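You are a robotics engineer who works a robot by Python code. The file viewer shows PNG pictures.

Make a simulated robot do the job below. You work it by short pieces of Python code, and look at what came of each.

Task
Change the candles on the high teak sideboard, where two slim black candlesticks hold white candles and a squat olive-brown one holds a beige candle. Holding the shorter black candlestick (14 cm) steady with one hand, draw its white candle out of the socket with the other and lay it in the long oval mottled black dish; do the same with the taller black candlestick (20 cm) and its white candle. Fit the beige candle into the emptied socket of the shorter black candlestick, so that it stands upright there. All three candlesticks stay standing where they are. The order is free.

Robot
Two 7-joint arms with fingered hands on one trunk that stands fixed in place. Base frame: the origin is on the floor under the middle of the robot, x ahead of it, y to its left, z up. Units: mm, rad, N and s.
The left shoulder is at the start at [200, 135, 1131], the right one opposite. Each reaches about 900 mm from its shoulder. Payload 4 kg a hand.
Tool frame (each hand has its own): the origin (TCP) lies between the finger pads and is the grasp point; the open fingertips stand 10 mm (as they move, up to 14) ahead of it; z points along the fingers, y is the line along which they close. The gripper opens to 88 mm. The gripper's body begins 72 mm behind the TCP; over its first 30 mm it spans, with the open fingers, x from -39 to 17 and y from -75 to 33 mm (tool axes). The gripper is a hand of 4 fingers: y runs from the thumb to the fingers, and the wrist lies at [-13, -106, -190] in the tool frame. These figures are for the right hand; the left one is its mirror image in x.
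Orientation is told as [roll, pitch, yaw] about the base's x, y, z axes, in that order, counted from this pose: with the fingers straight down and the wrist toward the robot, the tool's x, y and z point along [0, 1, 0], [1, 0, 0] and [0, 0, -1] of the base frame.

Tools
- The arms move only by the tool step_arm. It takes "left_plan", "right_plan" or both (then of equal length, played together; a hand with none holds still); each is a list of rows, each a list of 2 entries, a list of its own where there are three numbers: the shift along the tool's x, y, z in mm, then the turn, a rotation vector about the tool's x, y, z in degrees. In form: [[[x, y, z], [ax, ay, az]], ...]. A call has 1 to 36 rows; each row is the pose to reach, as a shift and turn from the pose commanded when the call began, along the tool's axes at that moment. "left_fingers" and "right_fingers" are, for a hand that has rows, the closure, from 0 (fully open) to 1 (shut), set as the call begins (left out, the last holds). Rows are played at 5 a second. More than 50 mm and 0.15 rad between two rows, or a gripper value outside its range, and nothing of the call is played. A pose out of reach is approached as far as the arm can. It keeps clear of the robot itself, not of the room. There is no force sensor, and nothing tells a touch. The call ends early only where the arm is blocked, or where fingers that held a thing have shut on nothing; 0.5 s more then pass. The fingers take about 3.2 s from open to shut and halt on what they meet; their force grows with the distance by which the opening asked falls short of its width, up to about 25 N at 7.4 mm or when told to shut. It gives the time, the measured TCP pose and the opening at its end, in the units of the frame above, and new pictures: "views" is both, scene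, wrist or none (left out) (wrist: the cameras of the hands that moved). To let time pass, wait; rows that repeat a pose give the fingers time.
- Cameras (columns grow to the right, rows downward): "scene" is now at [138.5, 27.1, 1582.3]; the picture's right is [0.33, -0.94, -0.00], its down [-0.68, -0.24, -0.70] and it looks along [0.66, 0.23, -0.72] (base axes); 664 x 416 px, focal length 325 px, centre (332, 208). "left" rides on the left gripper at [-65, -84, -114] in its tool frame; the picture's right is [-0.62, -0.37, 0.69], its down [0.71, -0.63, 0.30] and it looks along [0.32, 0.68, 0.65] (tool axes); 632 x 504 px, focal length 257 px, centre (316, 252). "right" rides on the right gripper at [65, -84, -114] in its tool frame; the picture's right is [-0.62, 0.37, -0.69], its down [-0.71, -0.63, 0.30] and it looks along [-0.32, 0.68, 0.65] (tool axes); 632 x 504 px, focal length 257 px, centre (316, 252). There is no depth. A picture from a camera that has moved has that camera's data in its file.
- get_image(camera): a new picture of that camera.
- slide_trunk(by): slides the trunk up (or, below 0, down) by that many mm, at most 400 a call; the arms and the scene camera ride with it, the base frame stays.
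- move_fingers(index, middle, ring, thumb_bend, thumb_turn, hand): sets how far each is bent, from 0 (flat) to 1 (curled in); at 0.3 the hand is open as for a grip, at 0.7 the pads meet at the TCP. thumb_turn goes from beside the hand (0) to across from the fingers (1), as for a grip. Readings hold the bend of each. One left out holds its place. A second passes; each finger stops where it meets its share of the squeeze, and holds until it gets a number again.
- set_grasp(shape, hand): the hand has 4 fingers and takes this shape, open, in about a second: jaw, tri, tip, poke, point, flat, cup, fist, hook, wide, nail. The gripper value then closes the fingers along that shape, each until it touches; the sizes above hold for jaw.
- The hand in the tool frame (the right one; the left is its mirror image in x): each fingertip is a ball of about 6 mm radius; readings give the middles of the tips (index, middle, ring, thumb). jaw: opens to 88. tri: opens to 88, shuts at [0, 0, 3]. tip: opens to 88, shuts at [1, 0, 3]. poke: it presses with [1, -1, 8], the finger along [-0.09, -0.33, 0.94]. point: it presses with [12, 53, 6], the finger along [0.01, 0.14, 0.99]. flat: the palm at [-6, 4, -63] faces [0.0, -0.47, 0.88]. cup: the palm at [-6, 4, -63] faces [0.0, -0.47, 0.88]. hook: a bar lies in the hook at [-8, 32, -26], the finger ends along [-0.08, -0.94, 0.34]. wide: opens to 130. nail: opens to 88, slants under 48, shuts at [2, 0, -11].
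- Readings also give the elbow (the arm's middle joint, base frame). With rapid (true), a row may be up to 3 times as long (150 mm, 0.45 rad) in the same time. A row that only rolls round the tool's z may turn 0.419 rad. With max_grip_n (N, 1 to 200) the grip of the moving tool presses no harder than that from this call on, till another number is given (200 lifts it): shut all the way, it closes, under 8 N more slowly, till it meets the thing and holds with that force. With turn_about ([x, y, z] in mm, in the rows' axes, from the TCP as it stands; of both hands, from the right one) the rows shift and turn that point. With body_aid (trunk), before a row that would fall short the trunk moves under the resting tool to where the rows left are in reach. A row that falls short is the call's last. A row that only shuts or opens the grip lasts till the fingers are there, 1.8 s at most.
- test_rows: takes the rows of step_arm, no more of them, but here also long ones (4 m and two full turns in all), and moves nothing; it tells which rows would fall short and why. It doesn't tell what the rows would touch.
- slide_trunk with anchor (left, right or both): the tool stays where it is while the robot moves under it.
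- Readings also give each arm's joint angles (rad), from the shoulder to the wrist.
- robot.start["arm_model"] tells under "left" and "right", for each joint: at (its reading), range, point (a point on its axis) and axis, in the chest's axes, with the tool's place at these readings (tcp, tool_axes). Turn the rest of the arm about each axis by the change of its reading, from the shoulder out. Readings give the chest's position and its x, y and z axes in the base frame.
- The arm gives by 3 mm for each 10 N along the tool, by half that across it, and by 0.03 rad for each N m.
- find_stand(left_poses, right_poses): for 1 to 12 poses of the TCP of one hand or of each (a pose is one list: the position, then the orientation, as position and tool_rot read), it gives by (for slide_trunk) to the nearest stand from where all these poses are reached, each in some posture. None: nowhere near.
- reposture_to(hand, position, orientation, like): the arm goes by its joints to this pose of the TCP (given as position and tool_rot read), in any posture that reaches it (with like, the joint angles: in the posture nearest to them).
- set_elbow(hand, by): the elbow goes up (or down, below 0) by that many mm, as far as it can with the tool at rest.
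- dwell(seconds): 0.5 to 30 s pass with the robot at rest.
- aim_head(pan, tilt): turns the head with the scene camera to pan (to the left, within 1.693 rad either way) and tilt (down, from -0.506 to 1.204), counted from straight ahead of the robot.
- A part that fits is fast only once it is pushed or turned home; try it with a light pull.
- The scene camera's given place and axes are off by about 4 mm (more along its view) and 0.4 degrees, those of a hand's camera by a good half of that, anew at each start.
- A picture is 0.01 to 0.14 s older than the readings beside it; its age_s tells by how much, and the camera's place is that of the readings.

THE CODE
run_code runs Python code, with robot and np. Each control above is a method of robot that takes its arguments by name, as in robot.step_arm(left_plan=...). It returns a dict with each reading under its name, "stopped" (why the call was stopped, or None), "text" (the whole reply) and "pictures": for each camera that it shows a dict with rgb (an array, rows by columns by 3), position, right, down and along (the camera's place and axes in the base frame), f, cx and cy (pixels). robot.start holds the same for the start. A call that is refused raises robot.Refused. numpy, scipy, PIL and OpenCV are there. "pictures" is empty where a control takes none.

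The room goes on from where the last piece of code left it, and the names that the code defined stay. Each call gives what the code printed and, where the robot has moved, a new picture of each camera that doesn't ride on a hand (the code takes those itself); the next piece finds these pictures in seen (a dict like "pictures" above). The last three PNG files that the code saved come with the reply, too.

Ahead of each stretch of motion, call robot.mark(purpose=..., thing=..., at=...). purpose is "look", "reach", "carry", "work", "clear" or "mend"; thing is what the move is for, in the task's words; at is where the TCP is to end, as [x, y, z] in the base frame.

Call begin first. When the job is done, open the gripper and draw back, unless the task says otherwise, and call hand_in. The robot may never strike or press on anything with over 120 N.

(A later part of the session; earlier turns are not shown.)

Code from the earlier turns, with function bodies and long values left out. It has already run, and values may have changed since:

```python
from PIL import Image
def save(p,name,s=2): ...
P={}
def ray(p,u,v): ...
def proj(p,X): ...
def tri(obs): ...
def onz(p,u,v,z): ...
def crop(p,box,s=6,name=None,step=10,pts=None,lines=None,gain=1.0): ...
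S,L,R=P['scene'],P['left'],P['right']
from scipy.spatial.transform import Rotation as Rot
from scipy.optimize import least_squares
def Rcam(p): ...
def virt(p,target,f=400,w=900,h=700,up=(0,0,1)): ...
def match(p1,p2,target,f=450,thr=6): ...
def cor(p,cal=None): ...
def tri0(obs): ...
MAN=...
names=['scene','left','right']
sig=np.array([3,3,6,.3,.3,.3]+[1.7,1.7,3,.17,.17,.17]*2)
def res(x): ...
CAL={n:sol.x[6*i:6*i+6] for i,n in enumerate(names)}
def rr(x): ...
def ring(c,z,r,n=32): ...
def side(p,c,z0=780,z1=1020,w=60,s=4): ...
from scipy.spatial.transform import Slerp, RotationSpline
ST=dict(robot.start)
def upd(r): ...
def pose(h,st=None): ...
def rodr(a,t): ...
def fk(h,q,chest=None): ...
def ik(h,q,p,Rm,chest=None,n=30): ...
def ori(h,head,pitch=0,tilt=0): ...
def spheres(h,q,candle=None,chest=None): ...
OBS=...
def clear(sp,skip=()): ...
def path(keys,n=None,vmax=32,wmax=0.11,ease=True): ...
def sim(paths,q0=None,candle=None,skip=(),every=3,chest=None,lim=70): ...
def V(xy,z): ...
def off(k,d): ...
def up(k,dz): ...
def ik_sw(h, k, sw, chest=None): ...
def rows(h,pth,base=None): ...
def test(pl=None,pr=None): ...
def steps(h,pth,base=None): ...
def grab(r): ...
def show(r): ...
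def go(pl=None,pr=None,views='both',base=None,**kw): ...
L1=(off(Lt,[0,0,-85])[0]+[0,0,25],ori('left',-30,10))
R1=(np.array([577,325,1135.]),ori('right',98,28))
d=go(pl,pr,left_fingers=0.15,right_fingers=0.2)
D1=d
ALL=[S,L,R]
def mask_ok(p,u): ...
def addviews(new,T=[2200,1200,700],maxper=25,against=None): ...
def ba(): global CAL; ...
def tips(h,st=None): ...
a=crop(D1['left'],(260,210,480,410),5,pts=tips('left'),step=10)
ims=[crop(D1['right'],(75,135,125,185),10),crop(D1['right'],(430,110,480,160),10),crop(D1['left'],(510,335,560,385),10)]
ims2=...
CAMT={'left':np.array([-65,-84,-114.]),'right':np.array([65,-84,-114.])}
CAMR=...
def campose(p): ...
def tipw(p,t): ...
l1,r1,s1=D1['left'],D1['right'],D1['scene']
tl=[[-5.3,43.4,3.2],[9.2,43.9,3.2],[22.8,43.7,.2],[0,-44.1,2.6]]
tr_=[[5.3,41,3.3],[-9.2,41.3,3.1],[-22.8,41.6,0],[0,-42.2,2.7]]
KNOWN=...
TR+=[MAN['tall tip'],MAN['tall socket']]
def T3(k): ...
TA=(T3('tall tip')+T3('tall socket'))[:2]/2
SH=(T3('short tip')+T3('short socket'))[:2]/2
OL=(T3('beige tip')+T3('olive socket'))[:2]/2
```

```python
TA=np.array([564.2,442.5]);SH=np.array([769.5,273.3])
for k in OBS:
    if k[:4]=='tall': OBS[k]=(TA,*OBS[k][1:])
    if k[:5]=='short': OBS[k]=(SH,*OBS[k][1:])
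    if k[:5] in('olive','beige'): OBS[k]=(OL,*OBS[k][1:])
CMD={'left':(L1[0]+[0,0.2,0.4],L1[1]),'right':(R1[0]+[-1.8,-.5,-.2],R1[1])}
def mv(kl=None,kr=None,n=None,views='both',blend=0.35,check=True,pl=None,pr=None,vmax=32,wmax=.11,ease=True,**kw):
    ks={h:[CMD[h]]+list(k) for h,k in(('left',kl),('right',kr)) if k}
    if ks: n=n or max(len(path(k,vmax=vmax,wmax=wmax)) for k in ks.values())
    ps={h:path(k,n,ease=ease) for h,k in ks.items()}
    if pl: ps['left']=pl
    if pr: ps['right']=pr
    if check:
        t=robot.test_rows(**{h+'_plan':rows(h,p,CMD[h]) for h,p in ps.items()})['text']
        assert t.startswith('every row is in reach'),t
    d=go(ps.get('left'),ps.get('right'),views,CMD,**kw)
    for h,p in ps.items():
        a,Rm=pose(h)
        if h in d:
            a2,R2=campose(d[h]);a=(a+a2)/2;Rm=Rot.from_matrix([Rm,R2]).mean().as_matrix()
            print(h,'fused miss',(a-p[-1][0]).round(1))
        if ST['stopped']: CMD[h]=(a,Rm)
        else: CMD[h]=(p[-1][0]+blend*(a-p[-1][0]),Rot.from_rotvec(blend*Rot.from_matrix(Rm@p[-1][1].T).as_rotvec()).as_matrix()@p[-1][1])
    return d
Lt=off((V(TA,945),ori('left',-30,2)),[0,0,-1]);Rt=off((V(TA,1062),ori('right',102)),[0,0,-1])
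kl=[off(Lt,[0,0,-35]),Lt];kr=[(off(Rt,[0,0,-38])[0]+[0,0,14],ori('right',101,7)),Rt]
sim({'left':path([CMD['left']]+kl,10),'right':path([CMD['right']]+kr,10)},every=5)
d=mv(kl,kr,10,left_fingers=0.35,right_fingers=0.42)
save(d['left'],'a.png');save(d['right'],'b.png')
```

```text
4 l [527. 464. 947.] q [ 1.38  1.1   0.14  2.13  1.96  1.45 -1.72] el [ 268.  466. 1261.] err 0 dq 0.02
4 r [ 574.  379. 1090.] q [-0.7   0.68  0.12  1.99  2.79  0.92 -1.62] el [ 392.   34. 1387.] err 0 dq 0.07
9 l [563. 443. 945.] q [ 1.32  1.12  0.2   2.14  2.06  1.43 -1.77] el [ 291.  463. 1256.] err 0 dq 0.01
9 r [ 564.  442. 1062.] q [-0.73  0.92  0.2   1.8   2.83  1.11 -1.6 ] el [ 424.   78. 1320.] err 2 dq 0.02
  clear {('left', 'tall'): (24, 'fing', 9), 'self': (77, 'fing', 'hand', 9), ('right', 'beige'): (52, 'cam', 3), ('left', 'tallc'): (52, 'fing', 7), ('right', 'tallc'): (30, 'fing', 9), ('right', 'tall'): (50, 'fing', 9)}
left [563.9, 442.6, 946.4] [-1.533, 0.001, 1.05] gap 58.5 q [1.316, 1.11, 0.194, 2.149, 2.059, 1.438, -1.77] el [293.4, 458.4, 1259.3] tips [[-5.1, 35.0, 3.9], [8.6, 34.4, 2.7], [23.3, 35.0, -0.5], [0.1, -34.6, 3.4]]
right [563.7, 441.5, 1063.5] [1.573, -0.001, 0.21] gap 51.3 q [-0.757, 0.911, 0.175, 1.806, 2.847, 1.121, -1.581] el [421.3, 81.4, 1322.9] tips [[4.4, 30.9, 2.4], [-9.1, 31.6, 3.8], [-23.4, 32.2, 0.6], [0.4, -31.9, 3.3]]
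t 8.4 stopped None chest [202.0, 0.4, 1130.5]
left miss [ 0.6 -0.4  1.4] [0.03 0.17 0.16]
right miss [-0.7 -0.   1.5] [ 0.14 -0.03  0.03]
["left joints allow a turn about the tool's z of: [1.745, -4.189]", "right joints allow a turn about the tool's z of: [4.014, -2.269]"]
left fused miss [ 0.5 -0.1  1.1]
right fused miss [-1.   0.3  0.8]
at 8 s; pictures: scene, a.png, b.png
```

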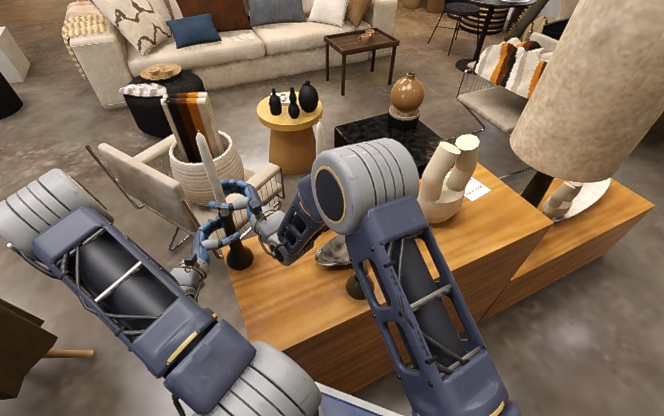

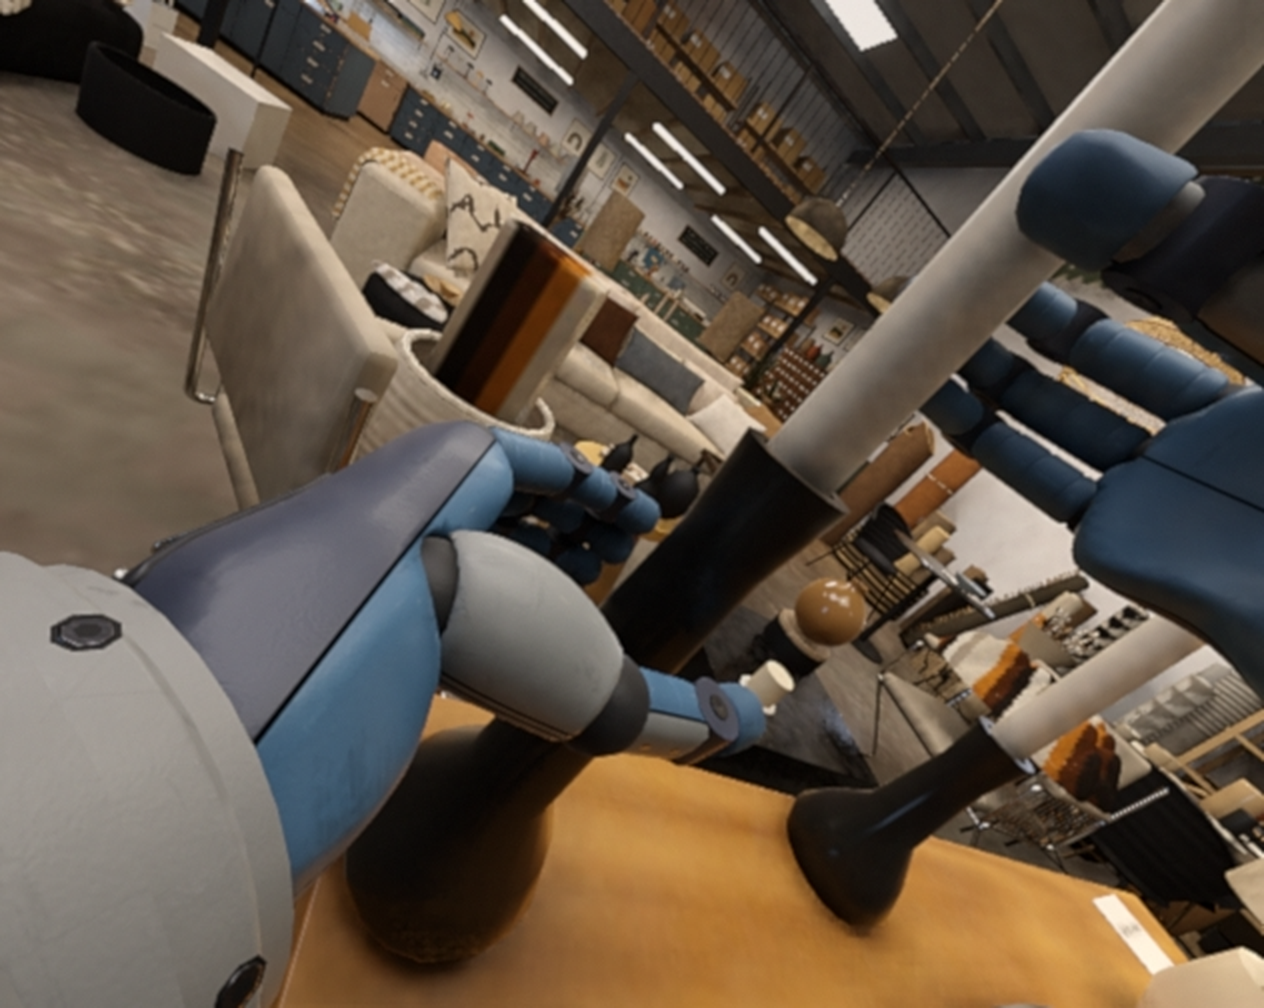

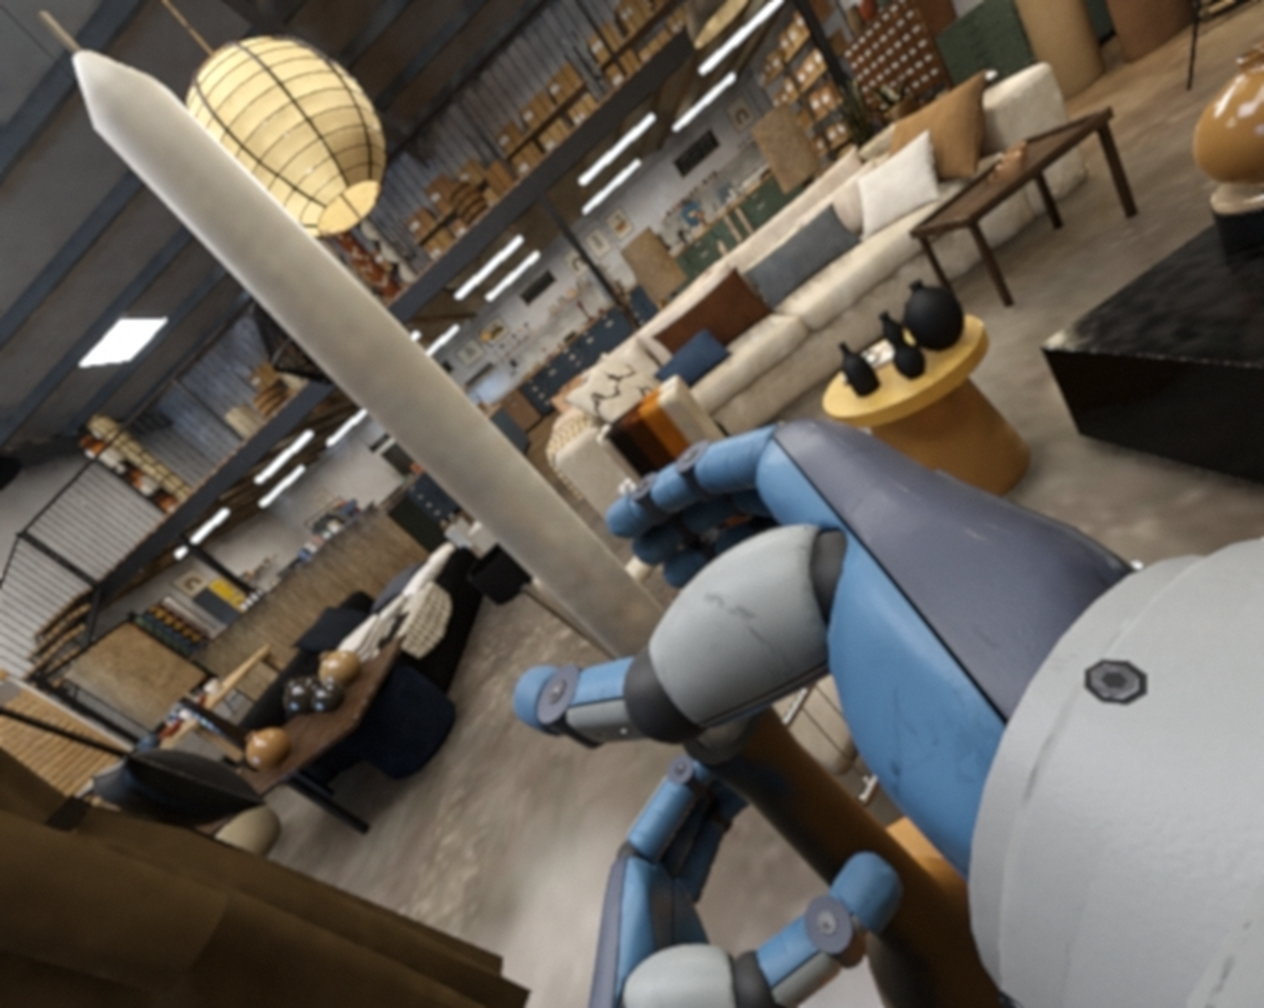

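```python
D2=d
Image.fromarray(np.hstack([side(cor(p),TA,860,1250,50,3) for p in (d['left'],d['right'],d['scene'])]+[side(cor(d['left']),SH,780,1170,50,3)])).save('a.png')
crop(cor(d['left']),(400,40,632,300),4,'b.png',pts=tips('right'),step=20)
```

```text
at 8 s; pictures: a.png, b.png
```

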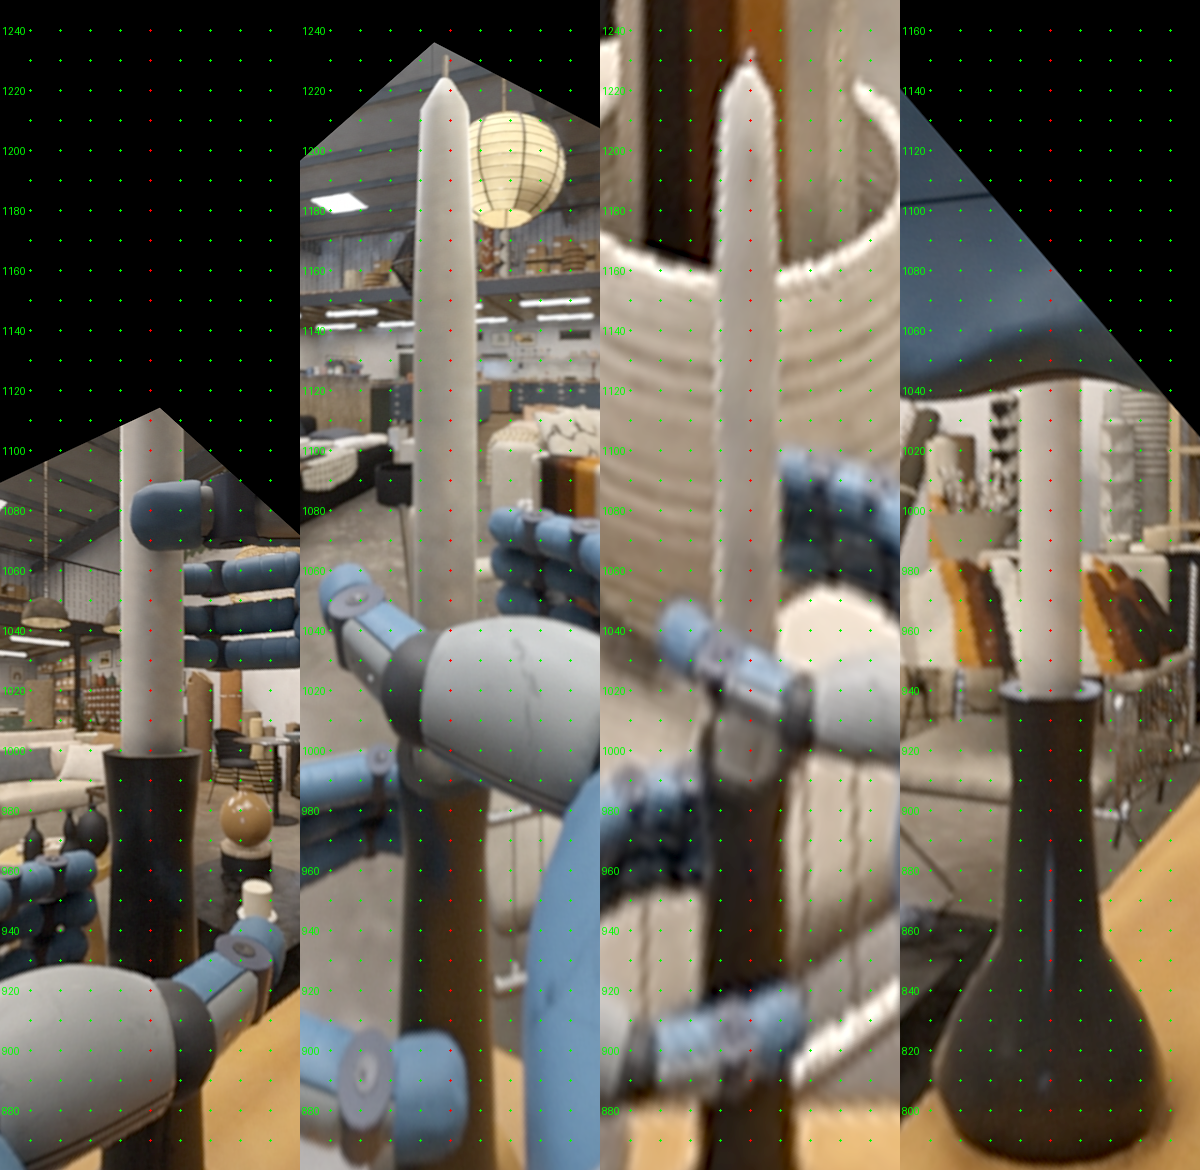

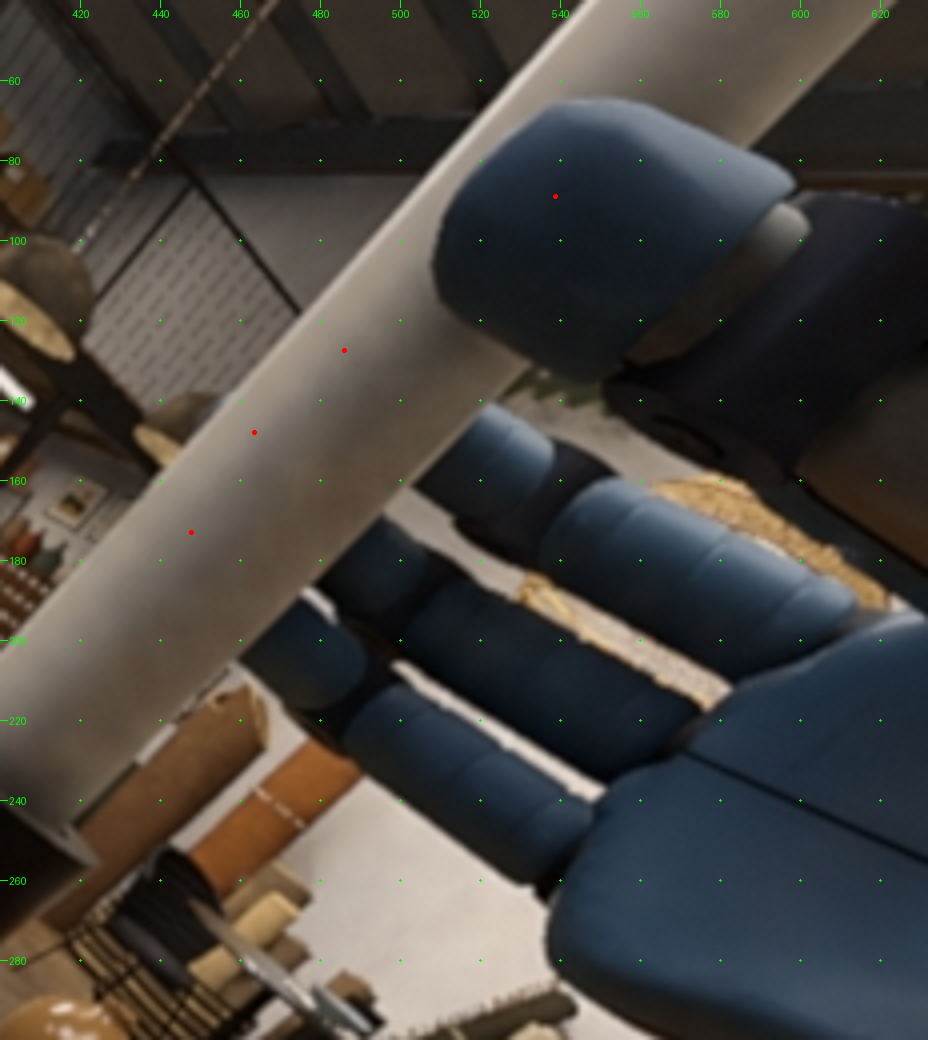

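```python
robot.mark(purpose='reach',thing='taller black candlestick (hold it steady)',at=CMD['left'][0].tolist())
mv(pl=[CMD['left']],left_fingers=1.0,views=None,blend=0,check=False)
robot.mark(purpose='reach',thing='white candle of the taller black candlestick',at=CMD['right'][0].tolist())
d=mv(pr=[CMD['right']],right_fingers=1.0,blend=0,check=False)
def pic(c): return grab(upd(robot.get_image(camera=c)))[c]
d['left']=pic('left')
print(ST['left_bend'],ST['right_bend'],ST['left_finger_gap'],ST['right_finger_gap'])
Image.fromarray(np.hstack([side(cor(p),TA,780,1250,50,3) for p in (d['left'],d['right'],d['scene'])])).save('a.png')
Image.fromarray(np.hstack([d['left']['rgb'],d['right']['rgb']])).save('b.png')
```

```text
left [563.6, 442.5, 946.3] [-1.536, -0.002, 1.047] gap 19.9 q [1.318, 1.11, 0.192, 2.149, 2.058, 1.44, -1.77] el [290.4, 460.8, 1256.2] tips [[-4.9, 14.3, 3.4], [9.2, 16.0, 3.0], [22.9, 17.4, 0.0], [0.3, -18.7, 1.1]]
right [564.0, 441.7, 1063.5] [1.572, -0.001, 0.21] gap 51.3 q [-0.757, 0.911, 0.175, 1.805, 2.847, 1.121, -1.581] el [418.6, 81.3, 1322.9] tips [[4.4, 30.9, 2.4], [-9.1, 31.6, 3.8], [-23.4, 32.2, 0.6], [0.4, -31.9, 3.3]]
t 10.6 stopped None chest [202.0, 0.4, 1130.5]
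left miss [ 0.1 -0.5  0.9] [ 0.08 -0.11 -0.06]
["left joints allow a turn about the tool's z of: [1.745, -4.189]"]
left [564.4, 440.9, 947.0] [-1.533, -0.003, 1.045] gap 18.9 q [1.316, 1.11, 0.194, 2.15, 2.058, 1.44, -1.772] el [293.4, 460.0, 1256.1] tips [[-4.9, 14.3, 3.4], [9.2, 16.0, 3.0], [22.7, 17.2, -0.2], [0.4, -19.7, 2.2]]
right [564.7, 442.5, 1064.9] [1.573, -0.002, 0.212] gap 8.1 q [-0.759, 0.911, 0.176, 1.801, 2.845, 1.119, -1.581] el [419.4, 79.1, 1324.3] tips [[2.4, 5.5, 1.3], [-10.0, 3.6, -0.6], [-22.8, 9.3, -1.0], [1.5, -0.9, -1.1]]
t 12.9 stopped None chest [201.9, 0.4, 1130.6]
right miss [0.6 0.9 2.6] [ 0.12 -0.09  0.14]
["right joints allow a turn about the tool's z of: [4.014, -2.269]"]
right fused miss [0.  1.4 2.7]
[0.62, 0.62, 0.6, 0.56, 1.0] [0.71, 0.72, 0.69, 0.67, 1.0] 18.9 8.1
at 13 s; pictures: scene, a.png, b.png
```

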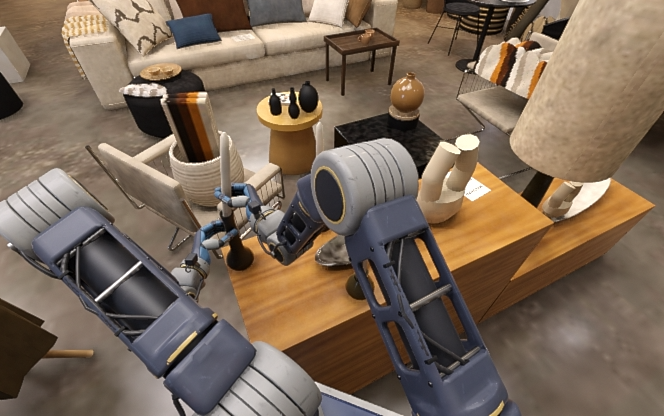

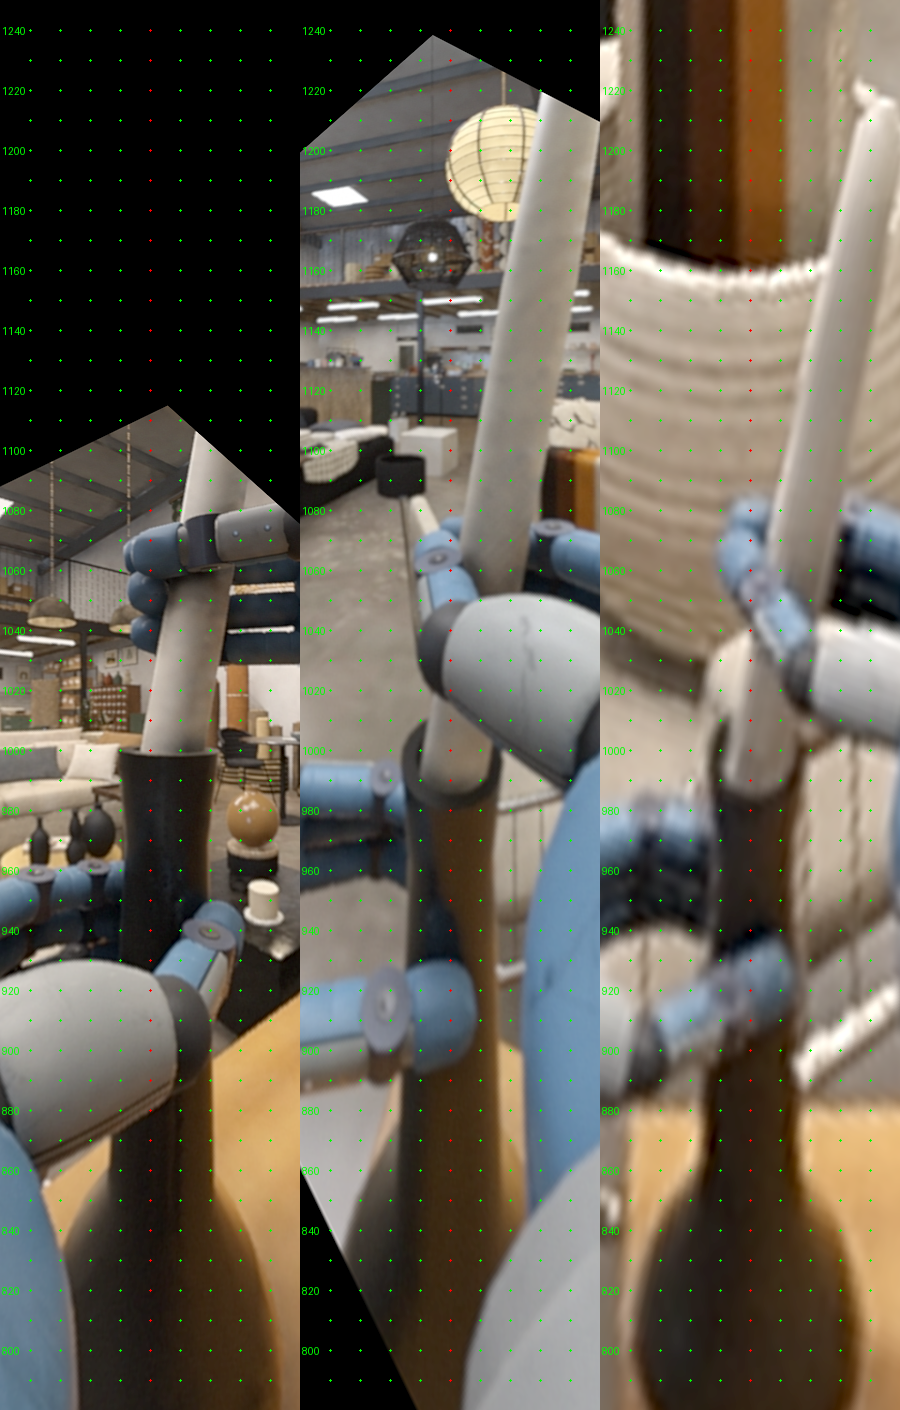

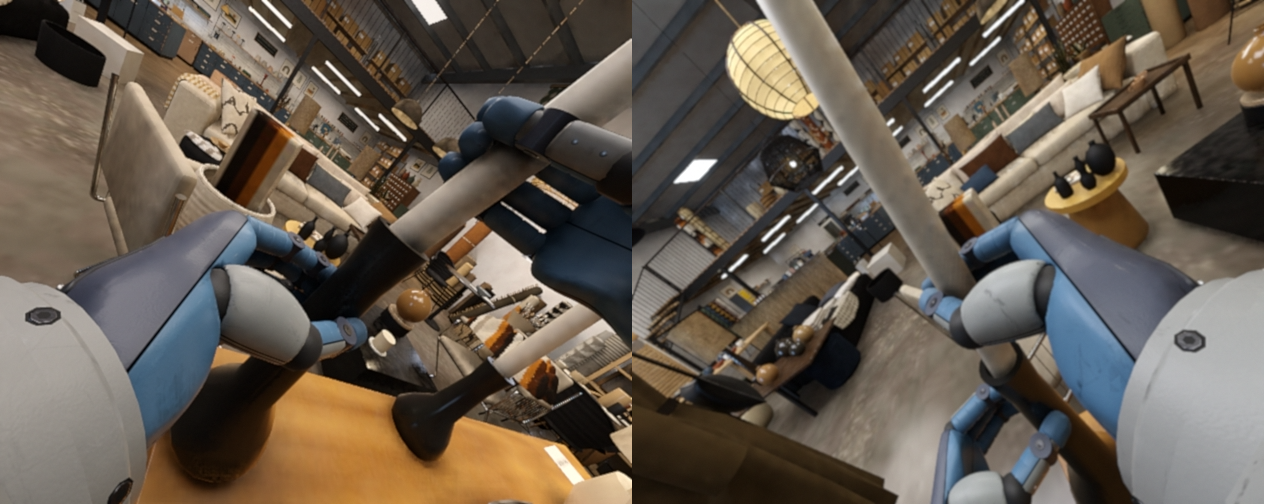

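```python
D3=d
def sidept(p,c,u,z):
    dd=np.array([c[0],c[1]])-p['position'][:2];dd/=np.linalg.norm(dd);r=np.array([dd[1],-dd[0]]);return np.array([c[0]+u*r[0],c[1]+u*r[1],z])
def axis_from(obs,zs):
    # obs: (cam, centre, (u1,z1),(u2,z2)) -> points of the line at heights zs
    N=[];D=[]
    for p,c,a,b in obs:
        n=np.cross(sidept(p,c,*a)-p['position'],sidept(p,c,*b)-p['position']);n/=np.linalg.norm(n);N.append(n);D.append(n@p['position'])
    N=np.array(N);D=np.array(D)
    return [np.r_[np.linalg.lstsq(N[:,:2],D-N[:,2]*z,rcond=None)[0],z] for z in zs]
l,r,s=cor(d['left']),cor(d['right']),cor(d['scene'])
A=axis_from([(l,TA,(8.3,1000),(21.5,1080)),(r,TA,(2.3,1000),(38,1200)),(s,TA,(3,1000),(42,1205))],[978,998,1040,1063,1200])
pt,Rm=campose(d['right'])
for X in A: print(X.round(1),(Rm.T@(X-pt)).round(1))
Image.fromarray(np.hstack([crop(virt(l,[564,435,1040],1300,700,1000),(0,0,700,1000),1,pts=tips('right'),step=2000,gain=1.6),crop(virt(r,[564,435,1040],1300,700,1000),(0,0,700,1000),1,pts=tips('right')+tips('left'),step=2000,gain=1.3)])).save('a.png')
Image.fromarray(np.hstack([crop(virt(l,[564,440,900],900,700,1100),(0,0,700,1100),1,pts=tips('left'),step=2000,gain=1.8),crop(virt(r,[564,440,945],1800,700,1100),(0,0,700,1100),1,pts=tips('left'),step=2000,gain=1.6)])).save('b.png')
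crop(s,(185,120,285,280),8,'c.png',pts=tips('right')+tips('left'),step=50,gain=1.3)
```

```text
[558.1 438.2 978. ] [-86.9  -6.6  -4.3]
[560.1 435.  998. ] [-66.9  -5.3  -7.8]
[ 564.3  428.3 1040. ] [-24.9  -2.4 -15.1]
[ 566.6  424.6 1063. ] [ -1.9  -0.9 -19.1]
[ 580.4  402.8 1200. ] [135.1   8.3 -43. ]
at 13 s; pictures: a.png, b.png, c.png
```

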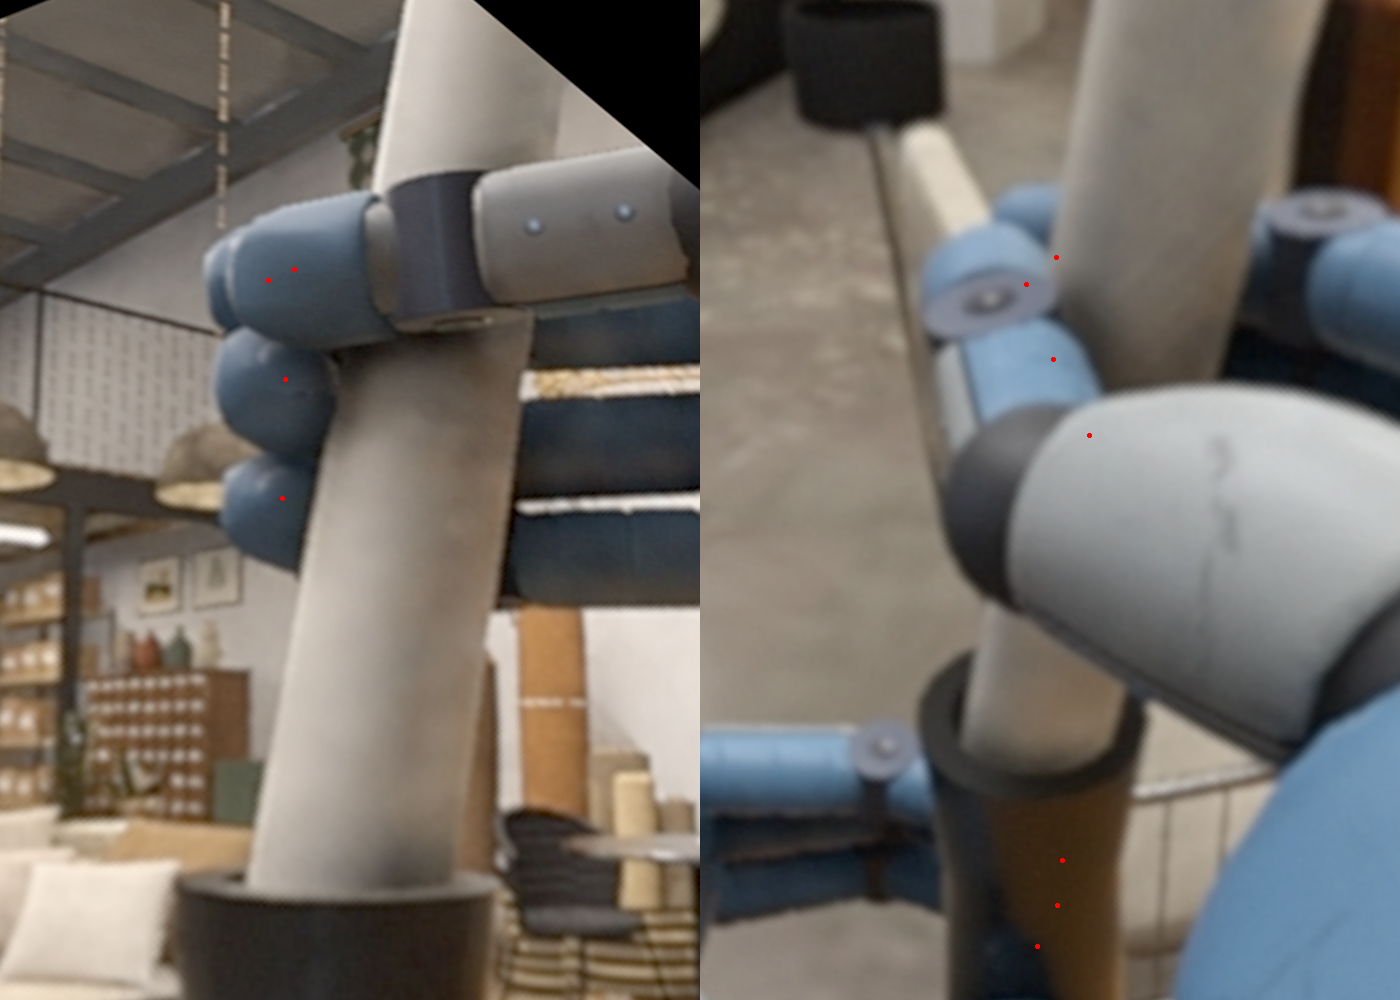

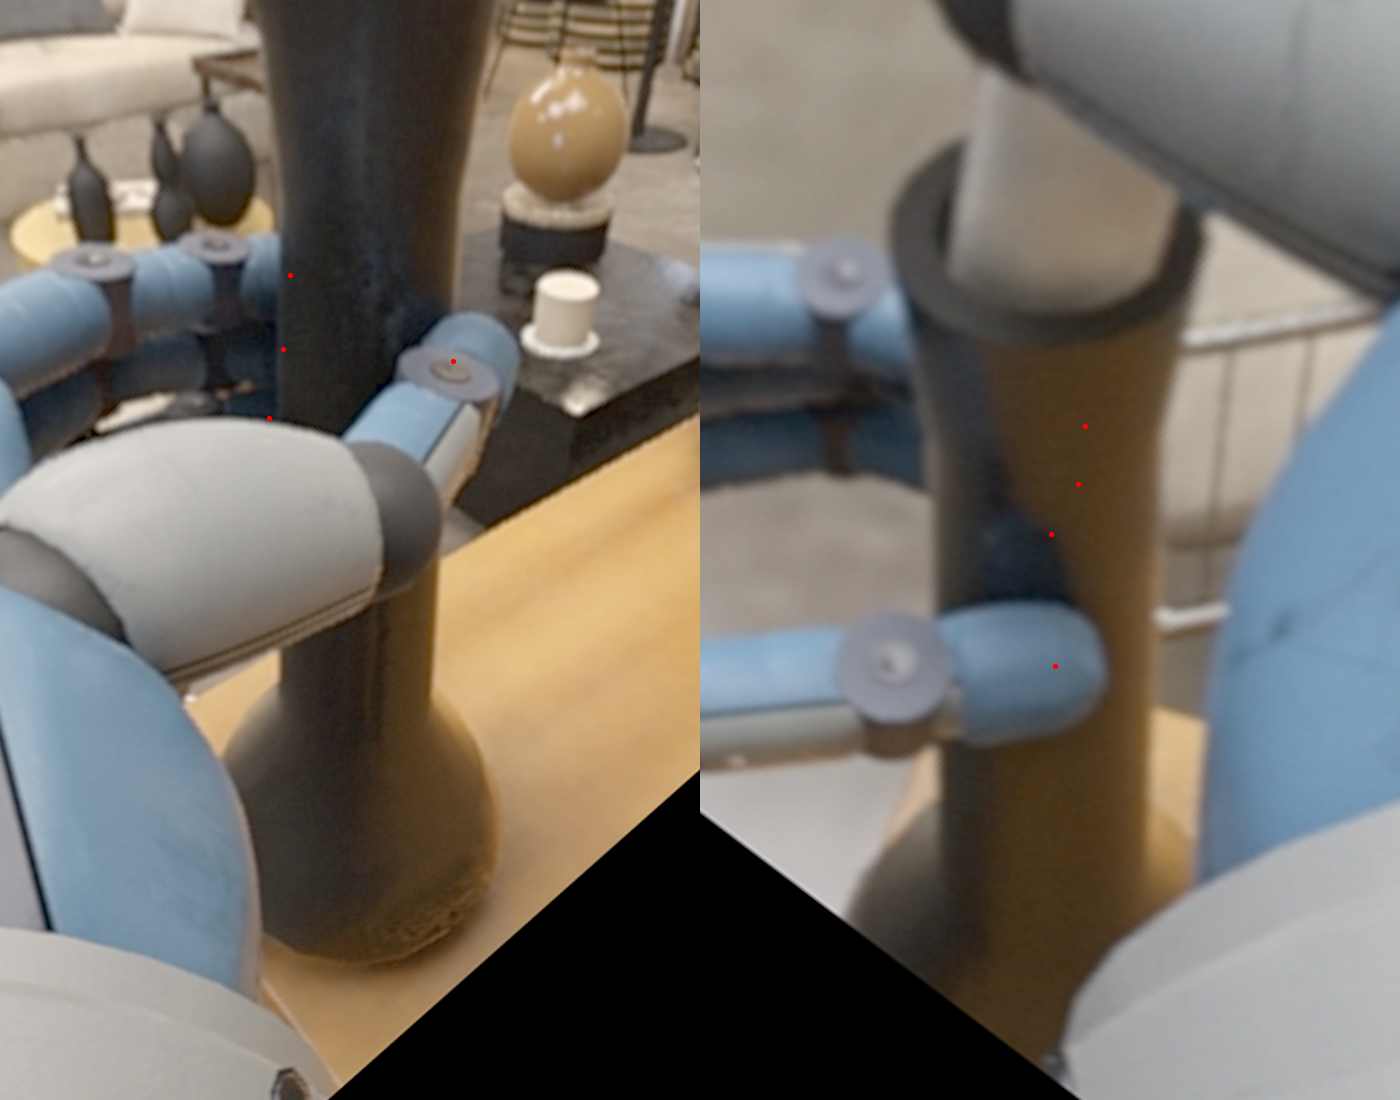

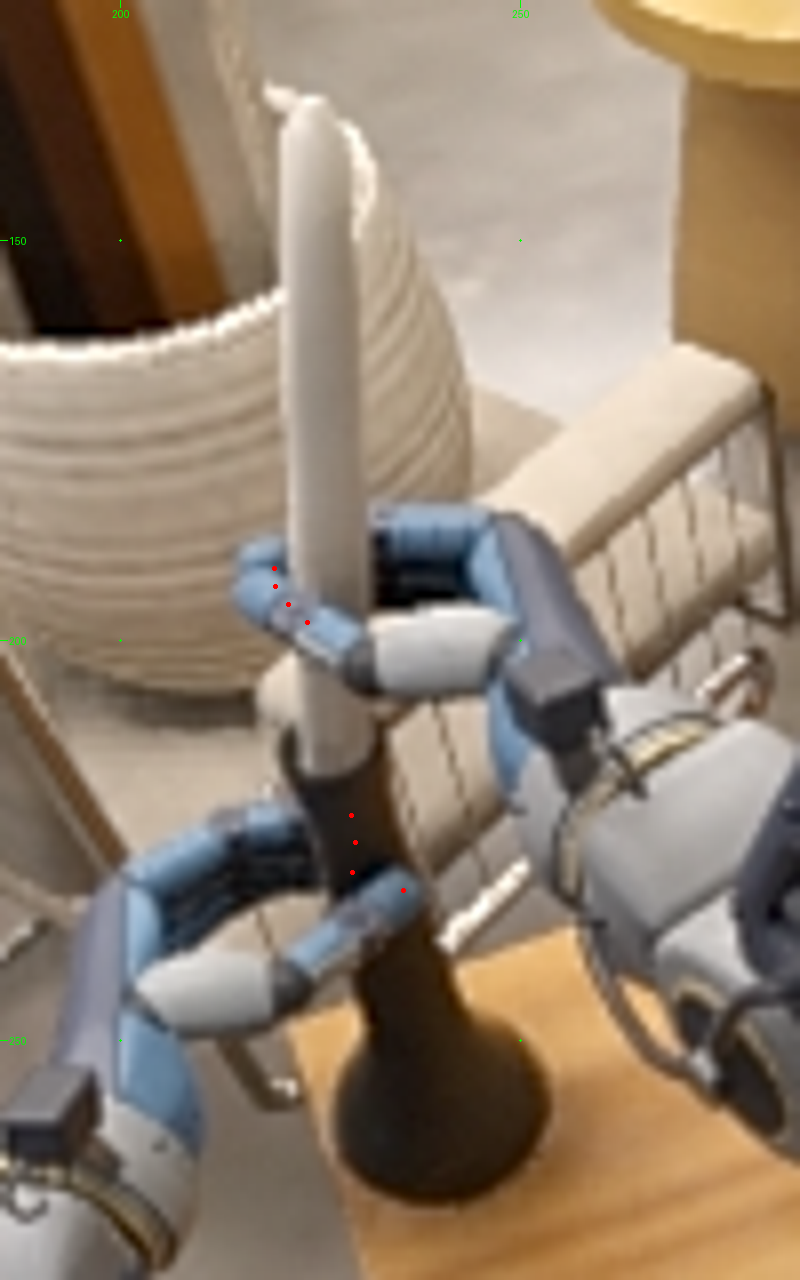

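```python
def along(h,X,ax,head,dz=1.5,dy=0):
    ax=np.array(ax)/np.linalg.norm(ax);a=np.radians(head);z=np.array([np.cos(a),np.sin(a),0]);z-=ax*(z@ax);z/=np.linalg.norm(z)
    x=ax if h=='right' else -ax
    return off((np.array(X,float),np.stack([x,np.cross(z,x),z],1)),[0,dy,-dz])
G=along('right',A[3],A[4]-A[1],103,dy=1)
robot.mark(purpose='mend',thing='white candle of the taller black candlestick',at=G[0].tolist())
c=CMD['right'];sl=Slerp([0,1],Rot.from_matrix([c[1],G[1]]))
pr=[(c[0]+(G[0]-c[0])*u,sl(u).as_matrix()) for u in (0.01,0.03,0.08,0.16,0.3,0.52,0.75,0.92,1)]
d=mv(pr=pr,right_fingers=0.54);d['left']=pic('left')
Image.fromarray(np.hstack([side(cor(p),TA,900,1250,60,3) for p in (d['left'],d['right'],d['scene'])])).save('a.png')
Image.fromarray(np.hstack([d['left']['rgb'],d['right']['rgb']])).save('b.png')
```

```text
left [563.3, 442.7, 946.2] [-1.533, 0.0, 1.05] gap 18.8 q [1.318, 1.11, 0.192, 2.147, 2.058, 1.438, -1.77] el [291.4, 460.2, 1257.6] tips [[-4.9, 14.3, 3.4], [9.2, 16.0, 3.0], [22.7, 17.2, -0.2], [0.4, -19.7, 2.2]]
right [568.7, 422.0, 1063.8] [1.749, 0.065, 0.223] gap 40.7 q [-0.693, 0.965, 0.223, 1.82, 2.8, 1.269, -1.466] el [437.7, 74.2, 1306.9] tips [[5.4, 26.2, 2.7], [-8.6, 25.7, 3.1], [-23.3, 27.1, 0.1], [0.5, -27.1, 3.2]]
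t 15.2 stopped None chest [202.0, 0.5, 1130.5]
right miss [ 0.8 -1.4  1.1] [ 0.1   0.18 -0.23]
["right joints allow a turn about the tool's z of: [1.047, -2.269]"]
right fused miss [0.8 0.2 1.4]
at 15 s; pictures: scene, a.png, b.png
```

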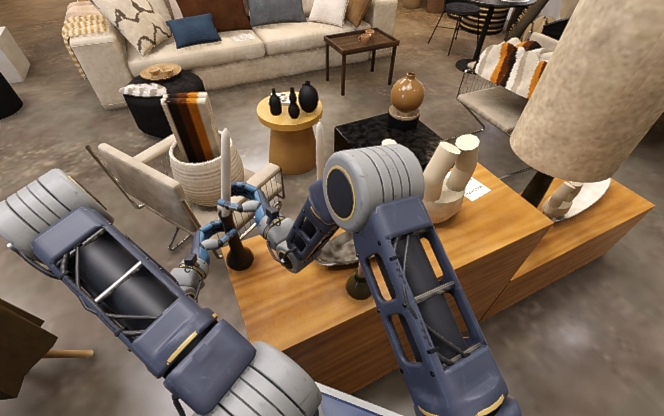

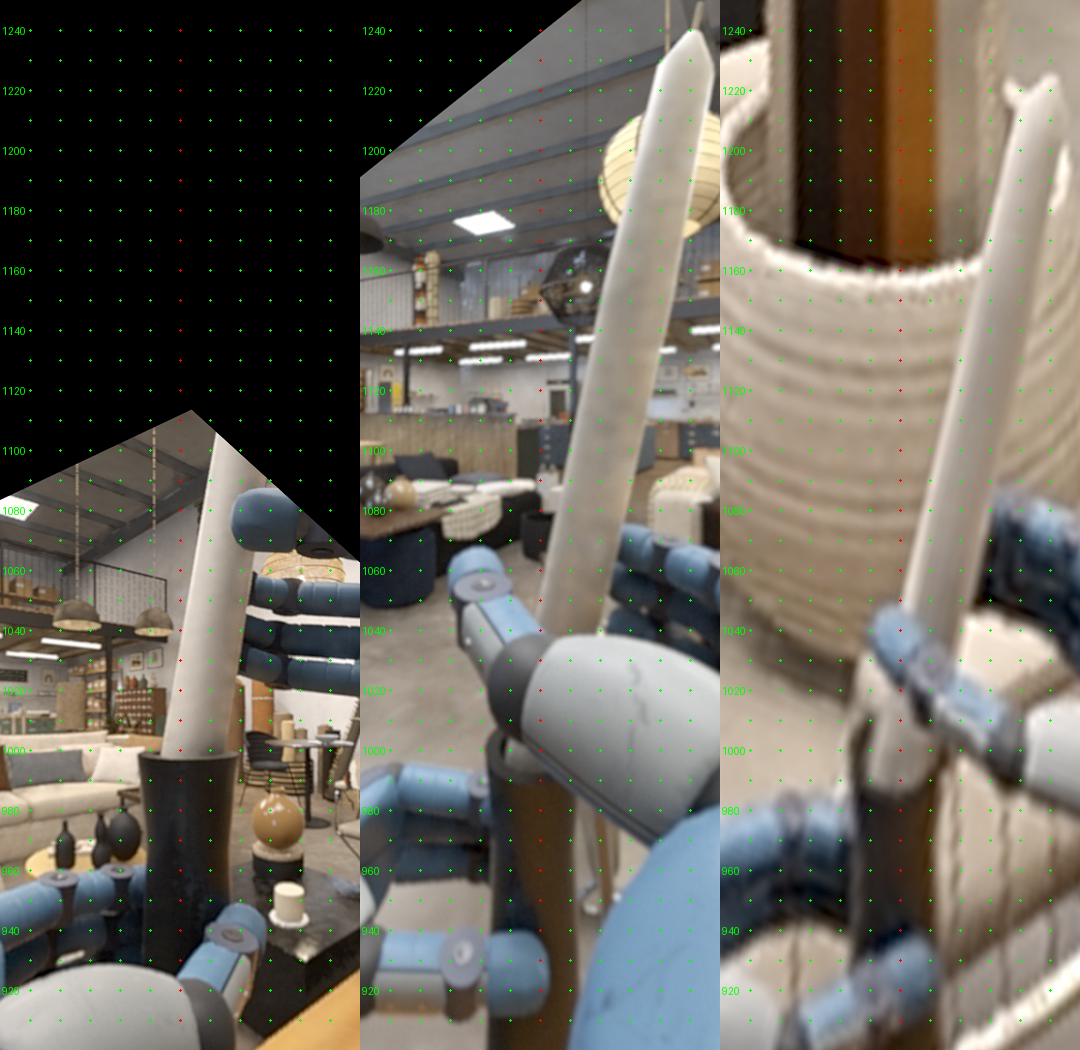

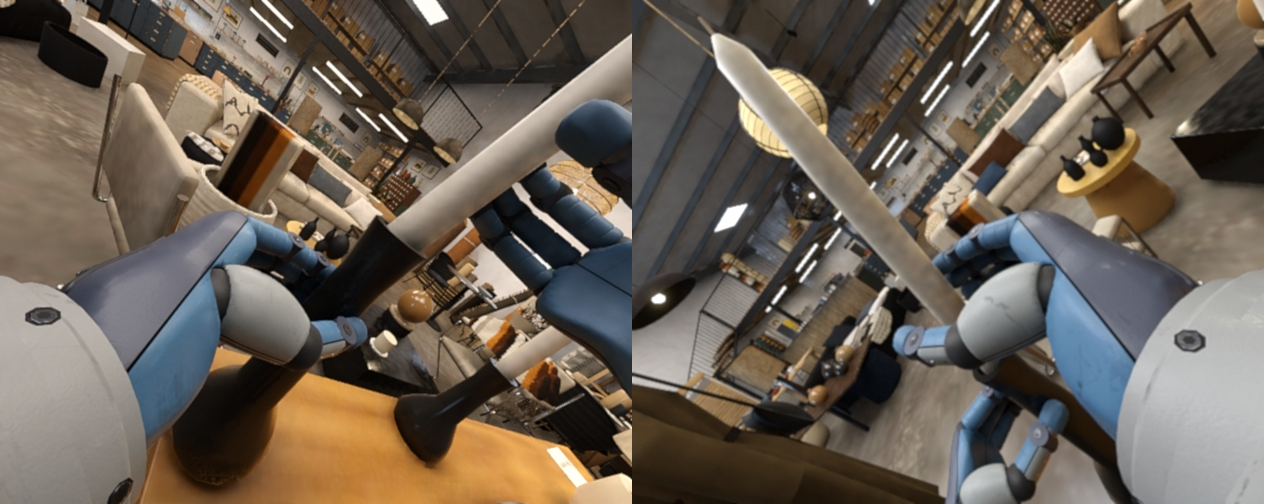

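```python
D4=d
l,r,s=cor(d['left']),cor(d['right']),cor(d['scene'])
ob=[(l,TA,(4.8,1000),(14.5,1060)),(r,TA,(13.3,1060),(42.5,1200)),(s,TA,(14.7,1060),(44,1200))]
pt,Rm=campose(d['right'])
for o in (ob,ob[:2]):
  A=axis_from(o,[978,998,1040,1063,1200])
  for X in A: print(X.round(1),(Rm.T@(X-pt)).round(1),(CMD['right'][1].T@(X-CMD['right'][0])).round(1))
print(pt,CMD['right'][0],fk('right',ST['right_joint angles'])[0])
crop(virt(l,[566,425,1050],1300,800,800),(0,0,800,800),1,'a.png',pts=[tipw(d['right'],t) for t in ST['right_fingertips']],lines=[A],step=2000,gain=1.6)
```

```text
[559.  441.3 978. ] [-88.3  -0.1   2.1] [-87.4   0.5   4.1]
[562.1 438.3 998. ] [-67.8   0.9   2.1] [-67.    1.6   4.1]
[ 568.6  432.  1040. ] [-24.9   3.    2.2] [-24.1   3.8   4.1]
[ 572.1  428.6 1063. ] [-1.4  4.2  2.3] [-0.6  5.   4. ]
[ 593.3  408.1 1200. ] [138.5  11.2   2.6] [139.4  12.3   4. ]
[559.3 440.9 978. ] [-88.2  -0.    1.7] [-87.3   0.6   3.7]
[562.4 437.9 998. ] [-67.8   1.    1.7] [-66.9   1.7   3.6]
[ 568.9  431.5 1040. ] [-24.8   3.2   1.7] [-23.9   4.    3.5]
[ 572.5  428.  1063. ] [-1.3  4.4  1.6] [-0.4  5.2  3.4]
[ 593.8  407.2 1200. ] [138.7  11.5   1.6] [139.6  12.6   3. ]
[ 568.68204245  425.25263148 1064.28931659] [ 568.18172456  423.49615957 1063.15502114] [ 568.46031644  422.85044558 1065.41416105]
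at 15 s; pictures: a.png
```

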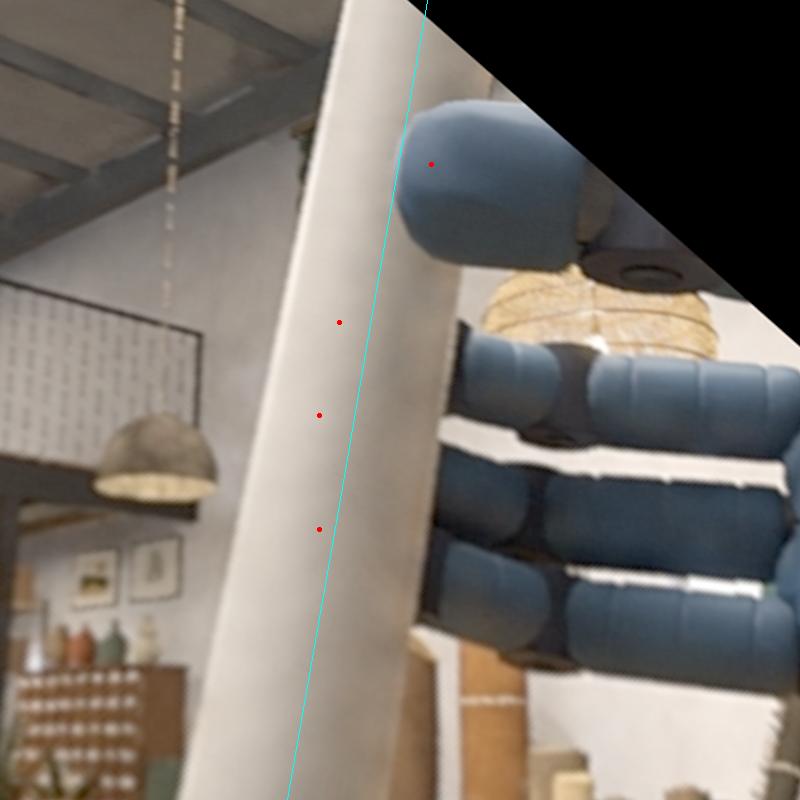

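```python
G=off(CMD['right'],[0,2,1])
robot.mark(purpose='mend',thing='white candle of the taller black candlestick',at=G[0].tolist())
d=mv(pr=[G]*7,right_fingers=1.0,max_grip_n=7.5,blend=0);d['left']=pic('left')
print(ST['right_bend'],ST['right_finger_gap'],ST['right_fingertips'])
Image.fromarray(np.hstack([side(cor(p),TA,900,1250,60,3) for p in (d['left'],d['right'],d['scene'])])).save('a.png')
l,r=cor(d['left']),cor(d['right'])
Image.fromarray(np.hstack([crop(virt(l,[564,430,1045],1300,700,800),(0,0,700,800),1,pts=tips('right'),step=2000,gain=1.6),crop(virt(r,[564,430,1045],1300,700,800),(0,0,700,800),1,pts=tips('right'),step=2000,gain=1.3)])).save('b.png')
```

```text
left [563.3, 442.7, 946.2] [-1.533, 0.0, 1.05] gap 18.8 q [1.318, 1.11, 0.192, 2.147, 2.058, 1.44, -1.77] el [291.4, 460.2, 1257.6] tips [[-4.9, 14.3, 3.4], [9.2, 16.0, 3.0], [22.7, 17.2, -0.2], [0.4, -19.7, 2.2]]
right [569.9, 424.7, 1062.9] [1.749, 0.065, 0.223] gap 0.0 q [-0.693, 0.969, 0.223, 1.813, 2.798, 1.265, -1.464] el [437.2, 72.4, 1305.8] tips [[5.5, 2.5, 4.0], [-9.0, 2.8, 2.6], [-22.8, 5.3, 0.1], [0.4, -6.0, 2.8]]
t 17.1 stopped None chest [202.0, 0.5, 1130.5]
right miss [-0.  -0.2 -0.3] [ 0.05  0.11 -0.16]
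["right joints allow a turn about the tool's z of: [1.047, -2.269]"]
right fused miss [ 0.1  0.  -0.4]
[0.7, 0.71, 0.71, 0.7, 1.0] 0.0 [[5.5, 2.5, 4.0], [-9.0, 2.8, 2.6], [-22.8, 5.3, 0.1], [0.4, -6.0, 2.8]]
at 17 s; pictures: scene, a.png, b.png
```

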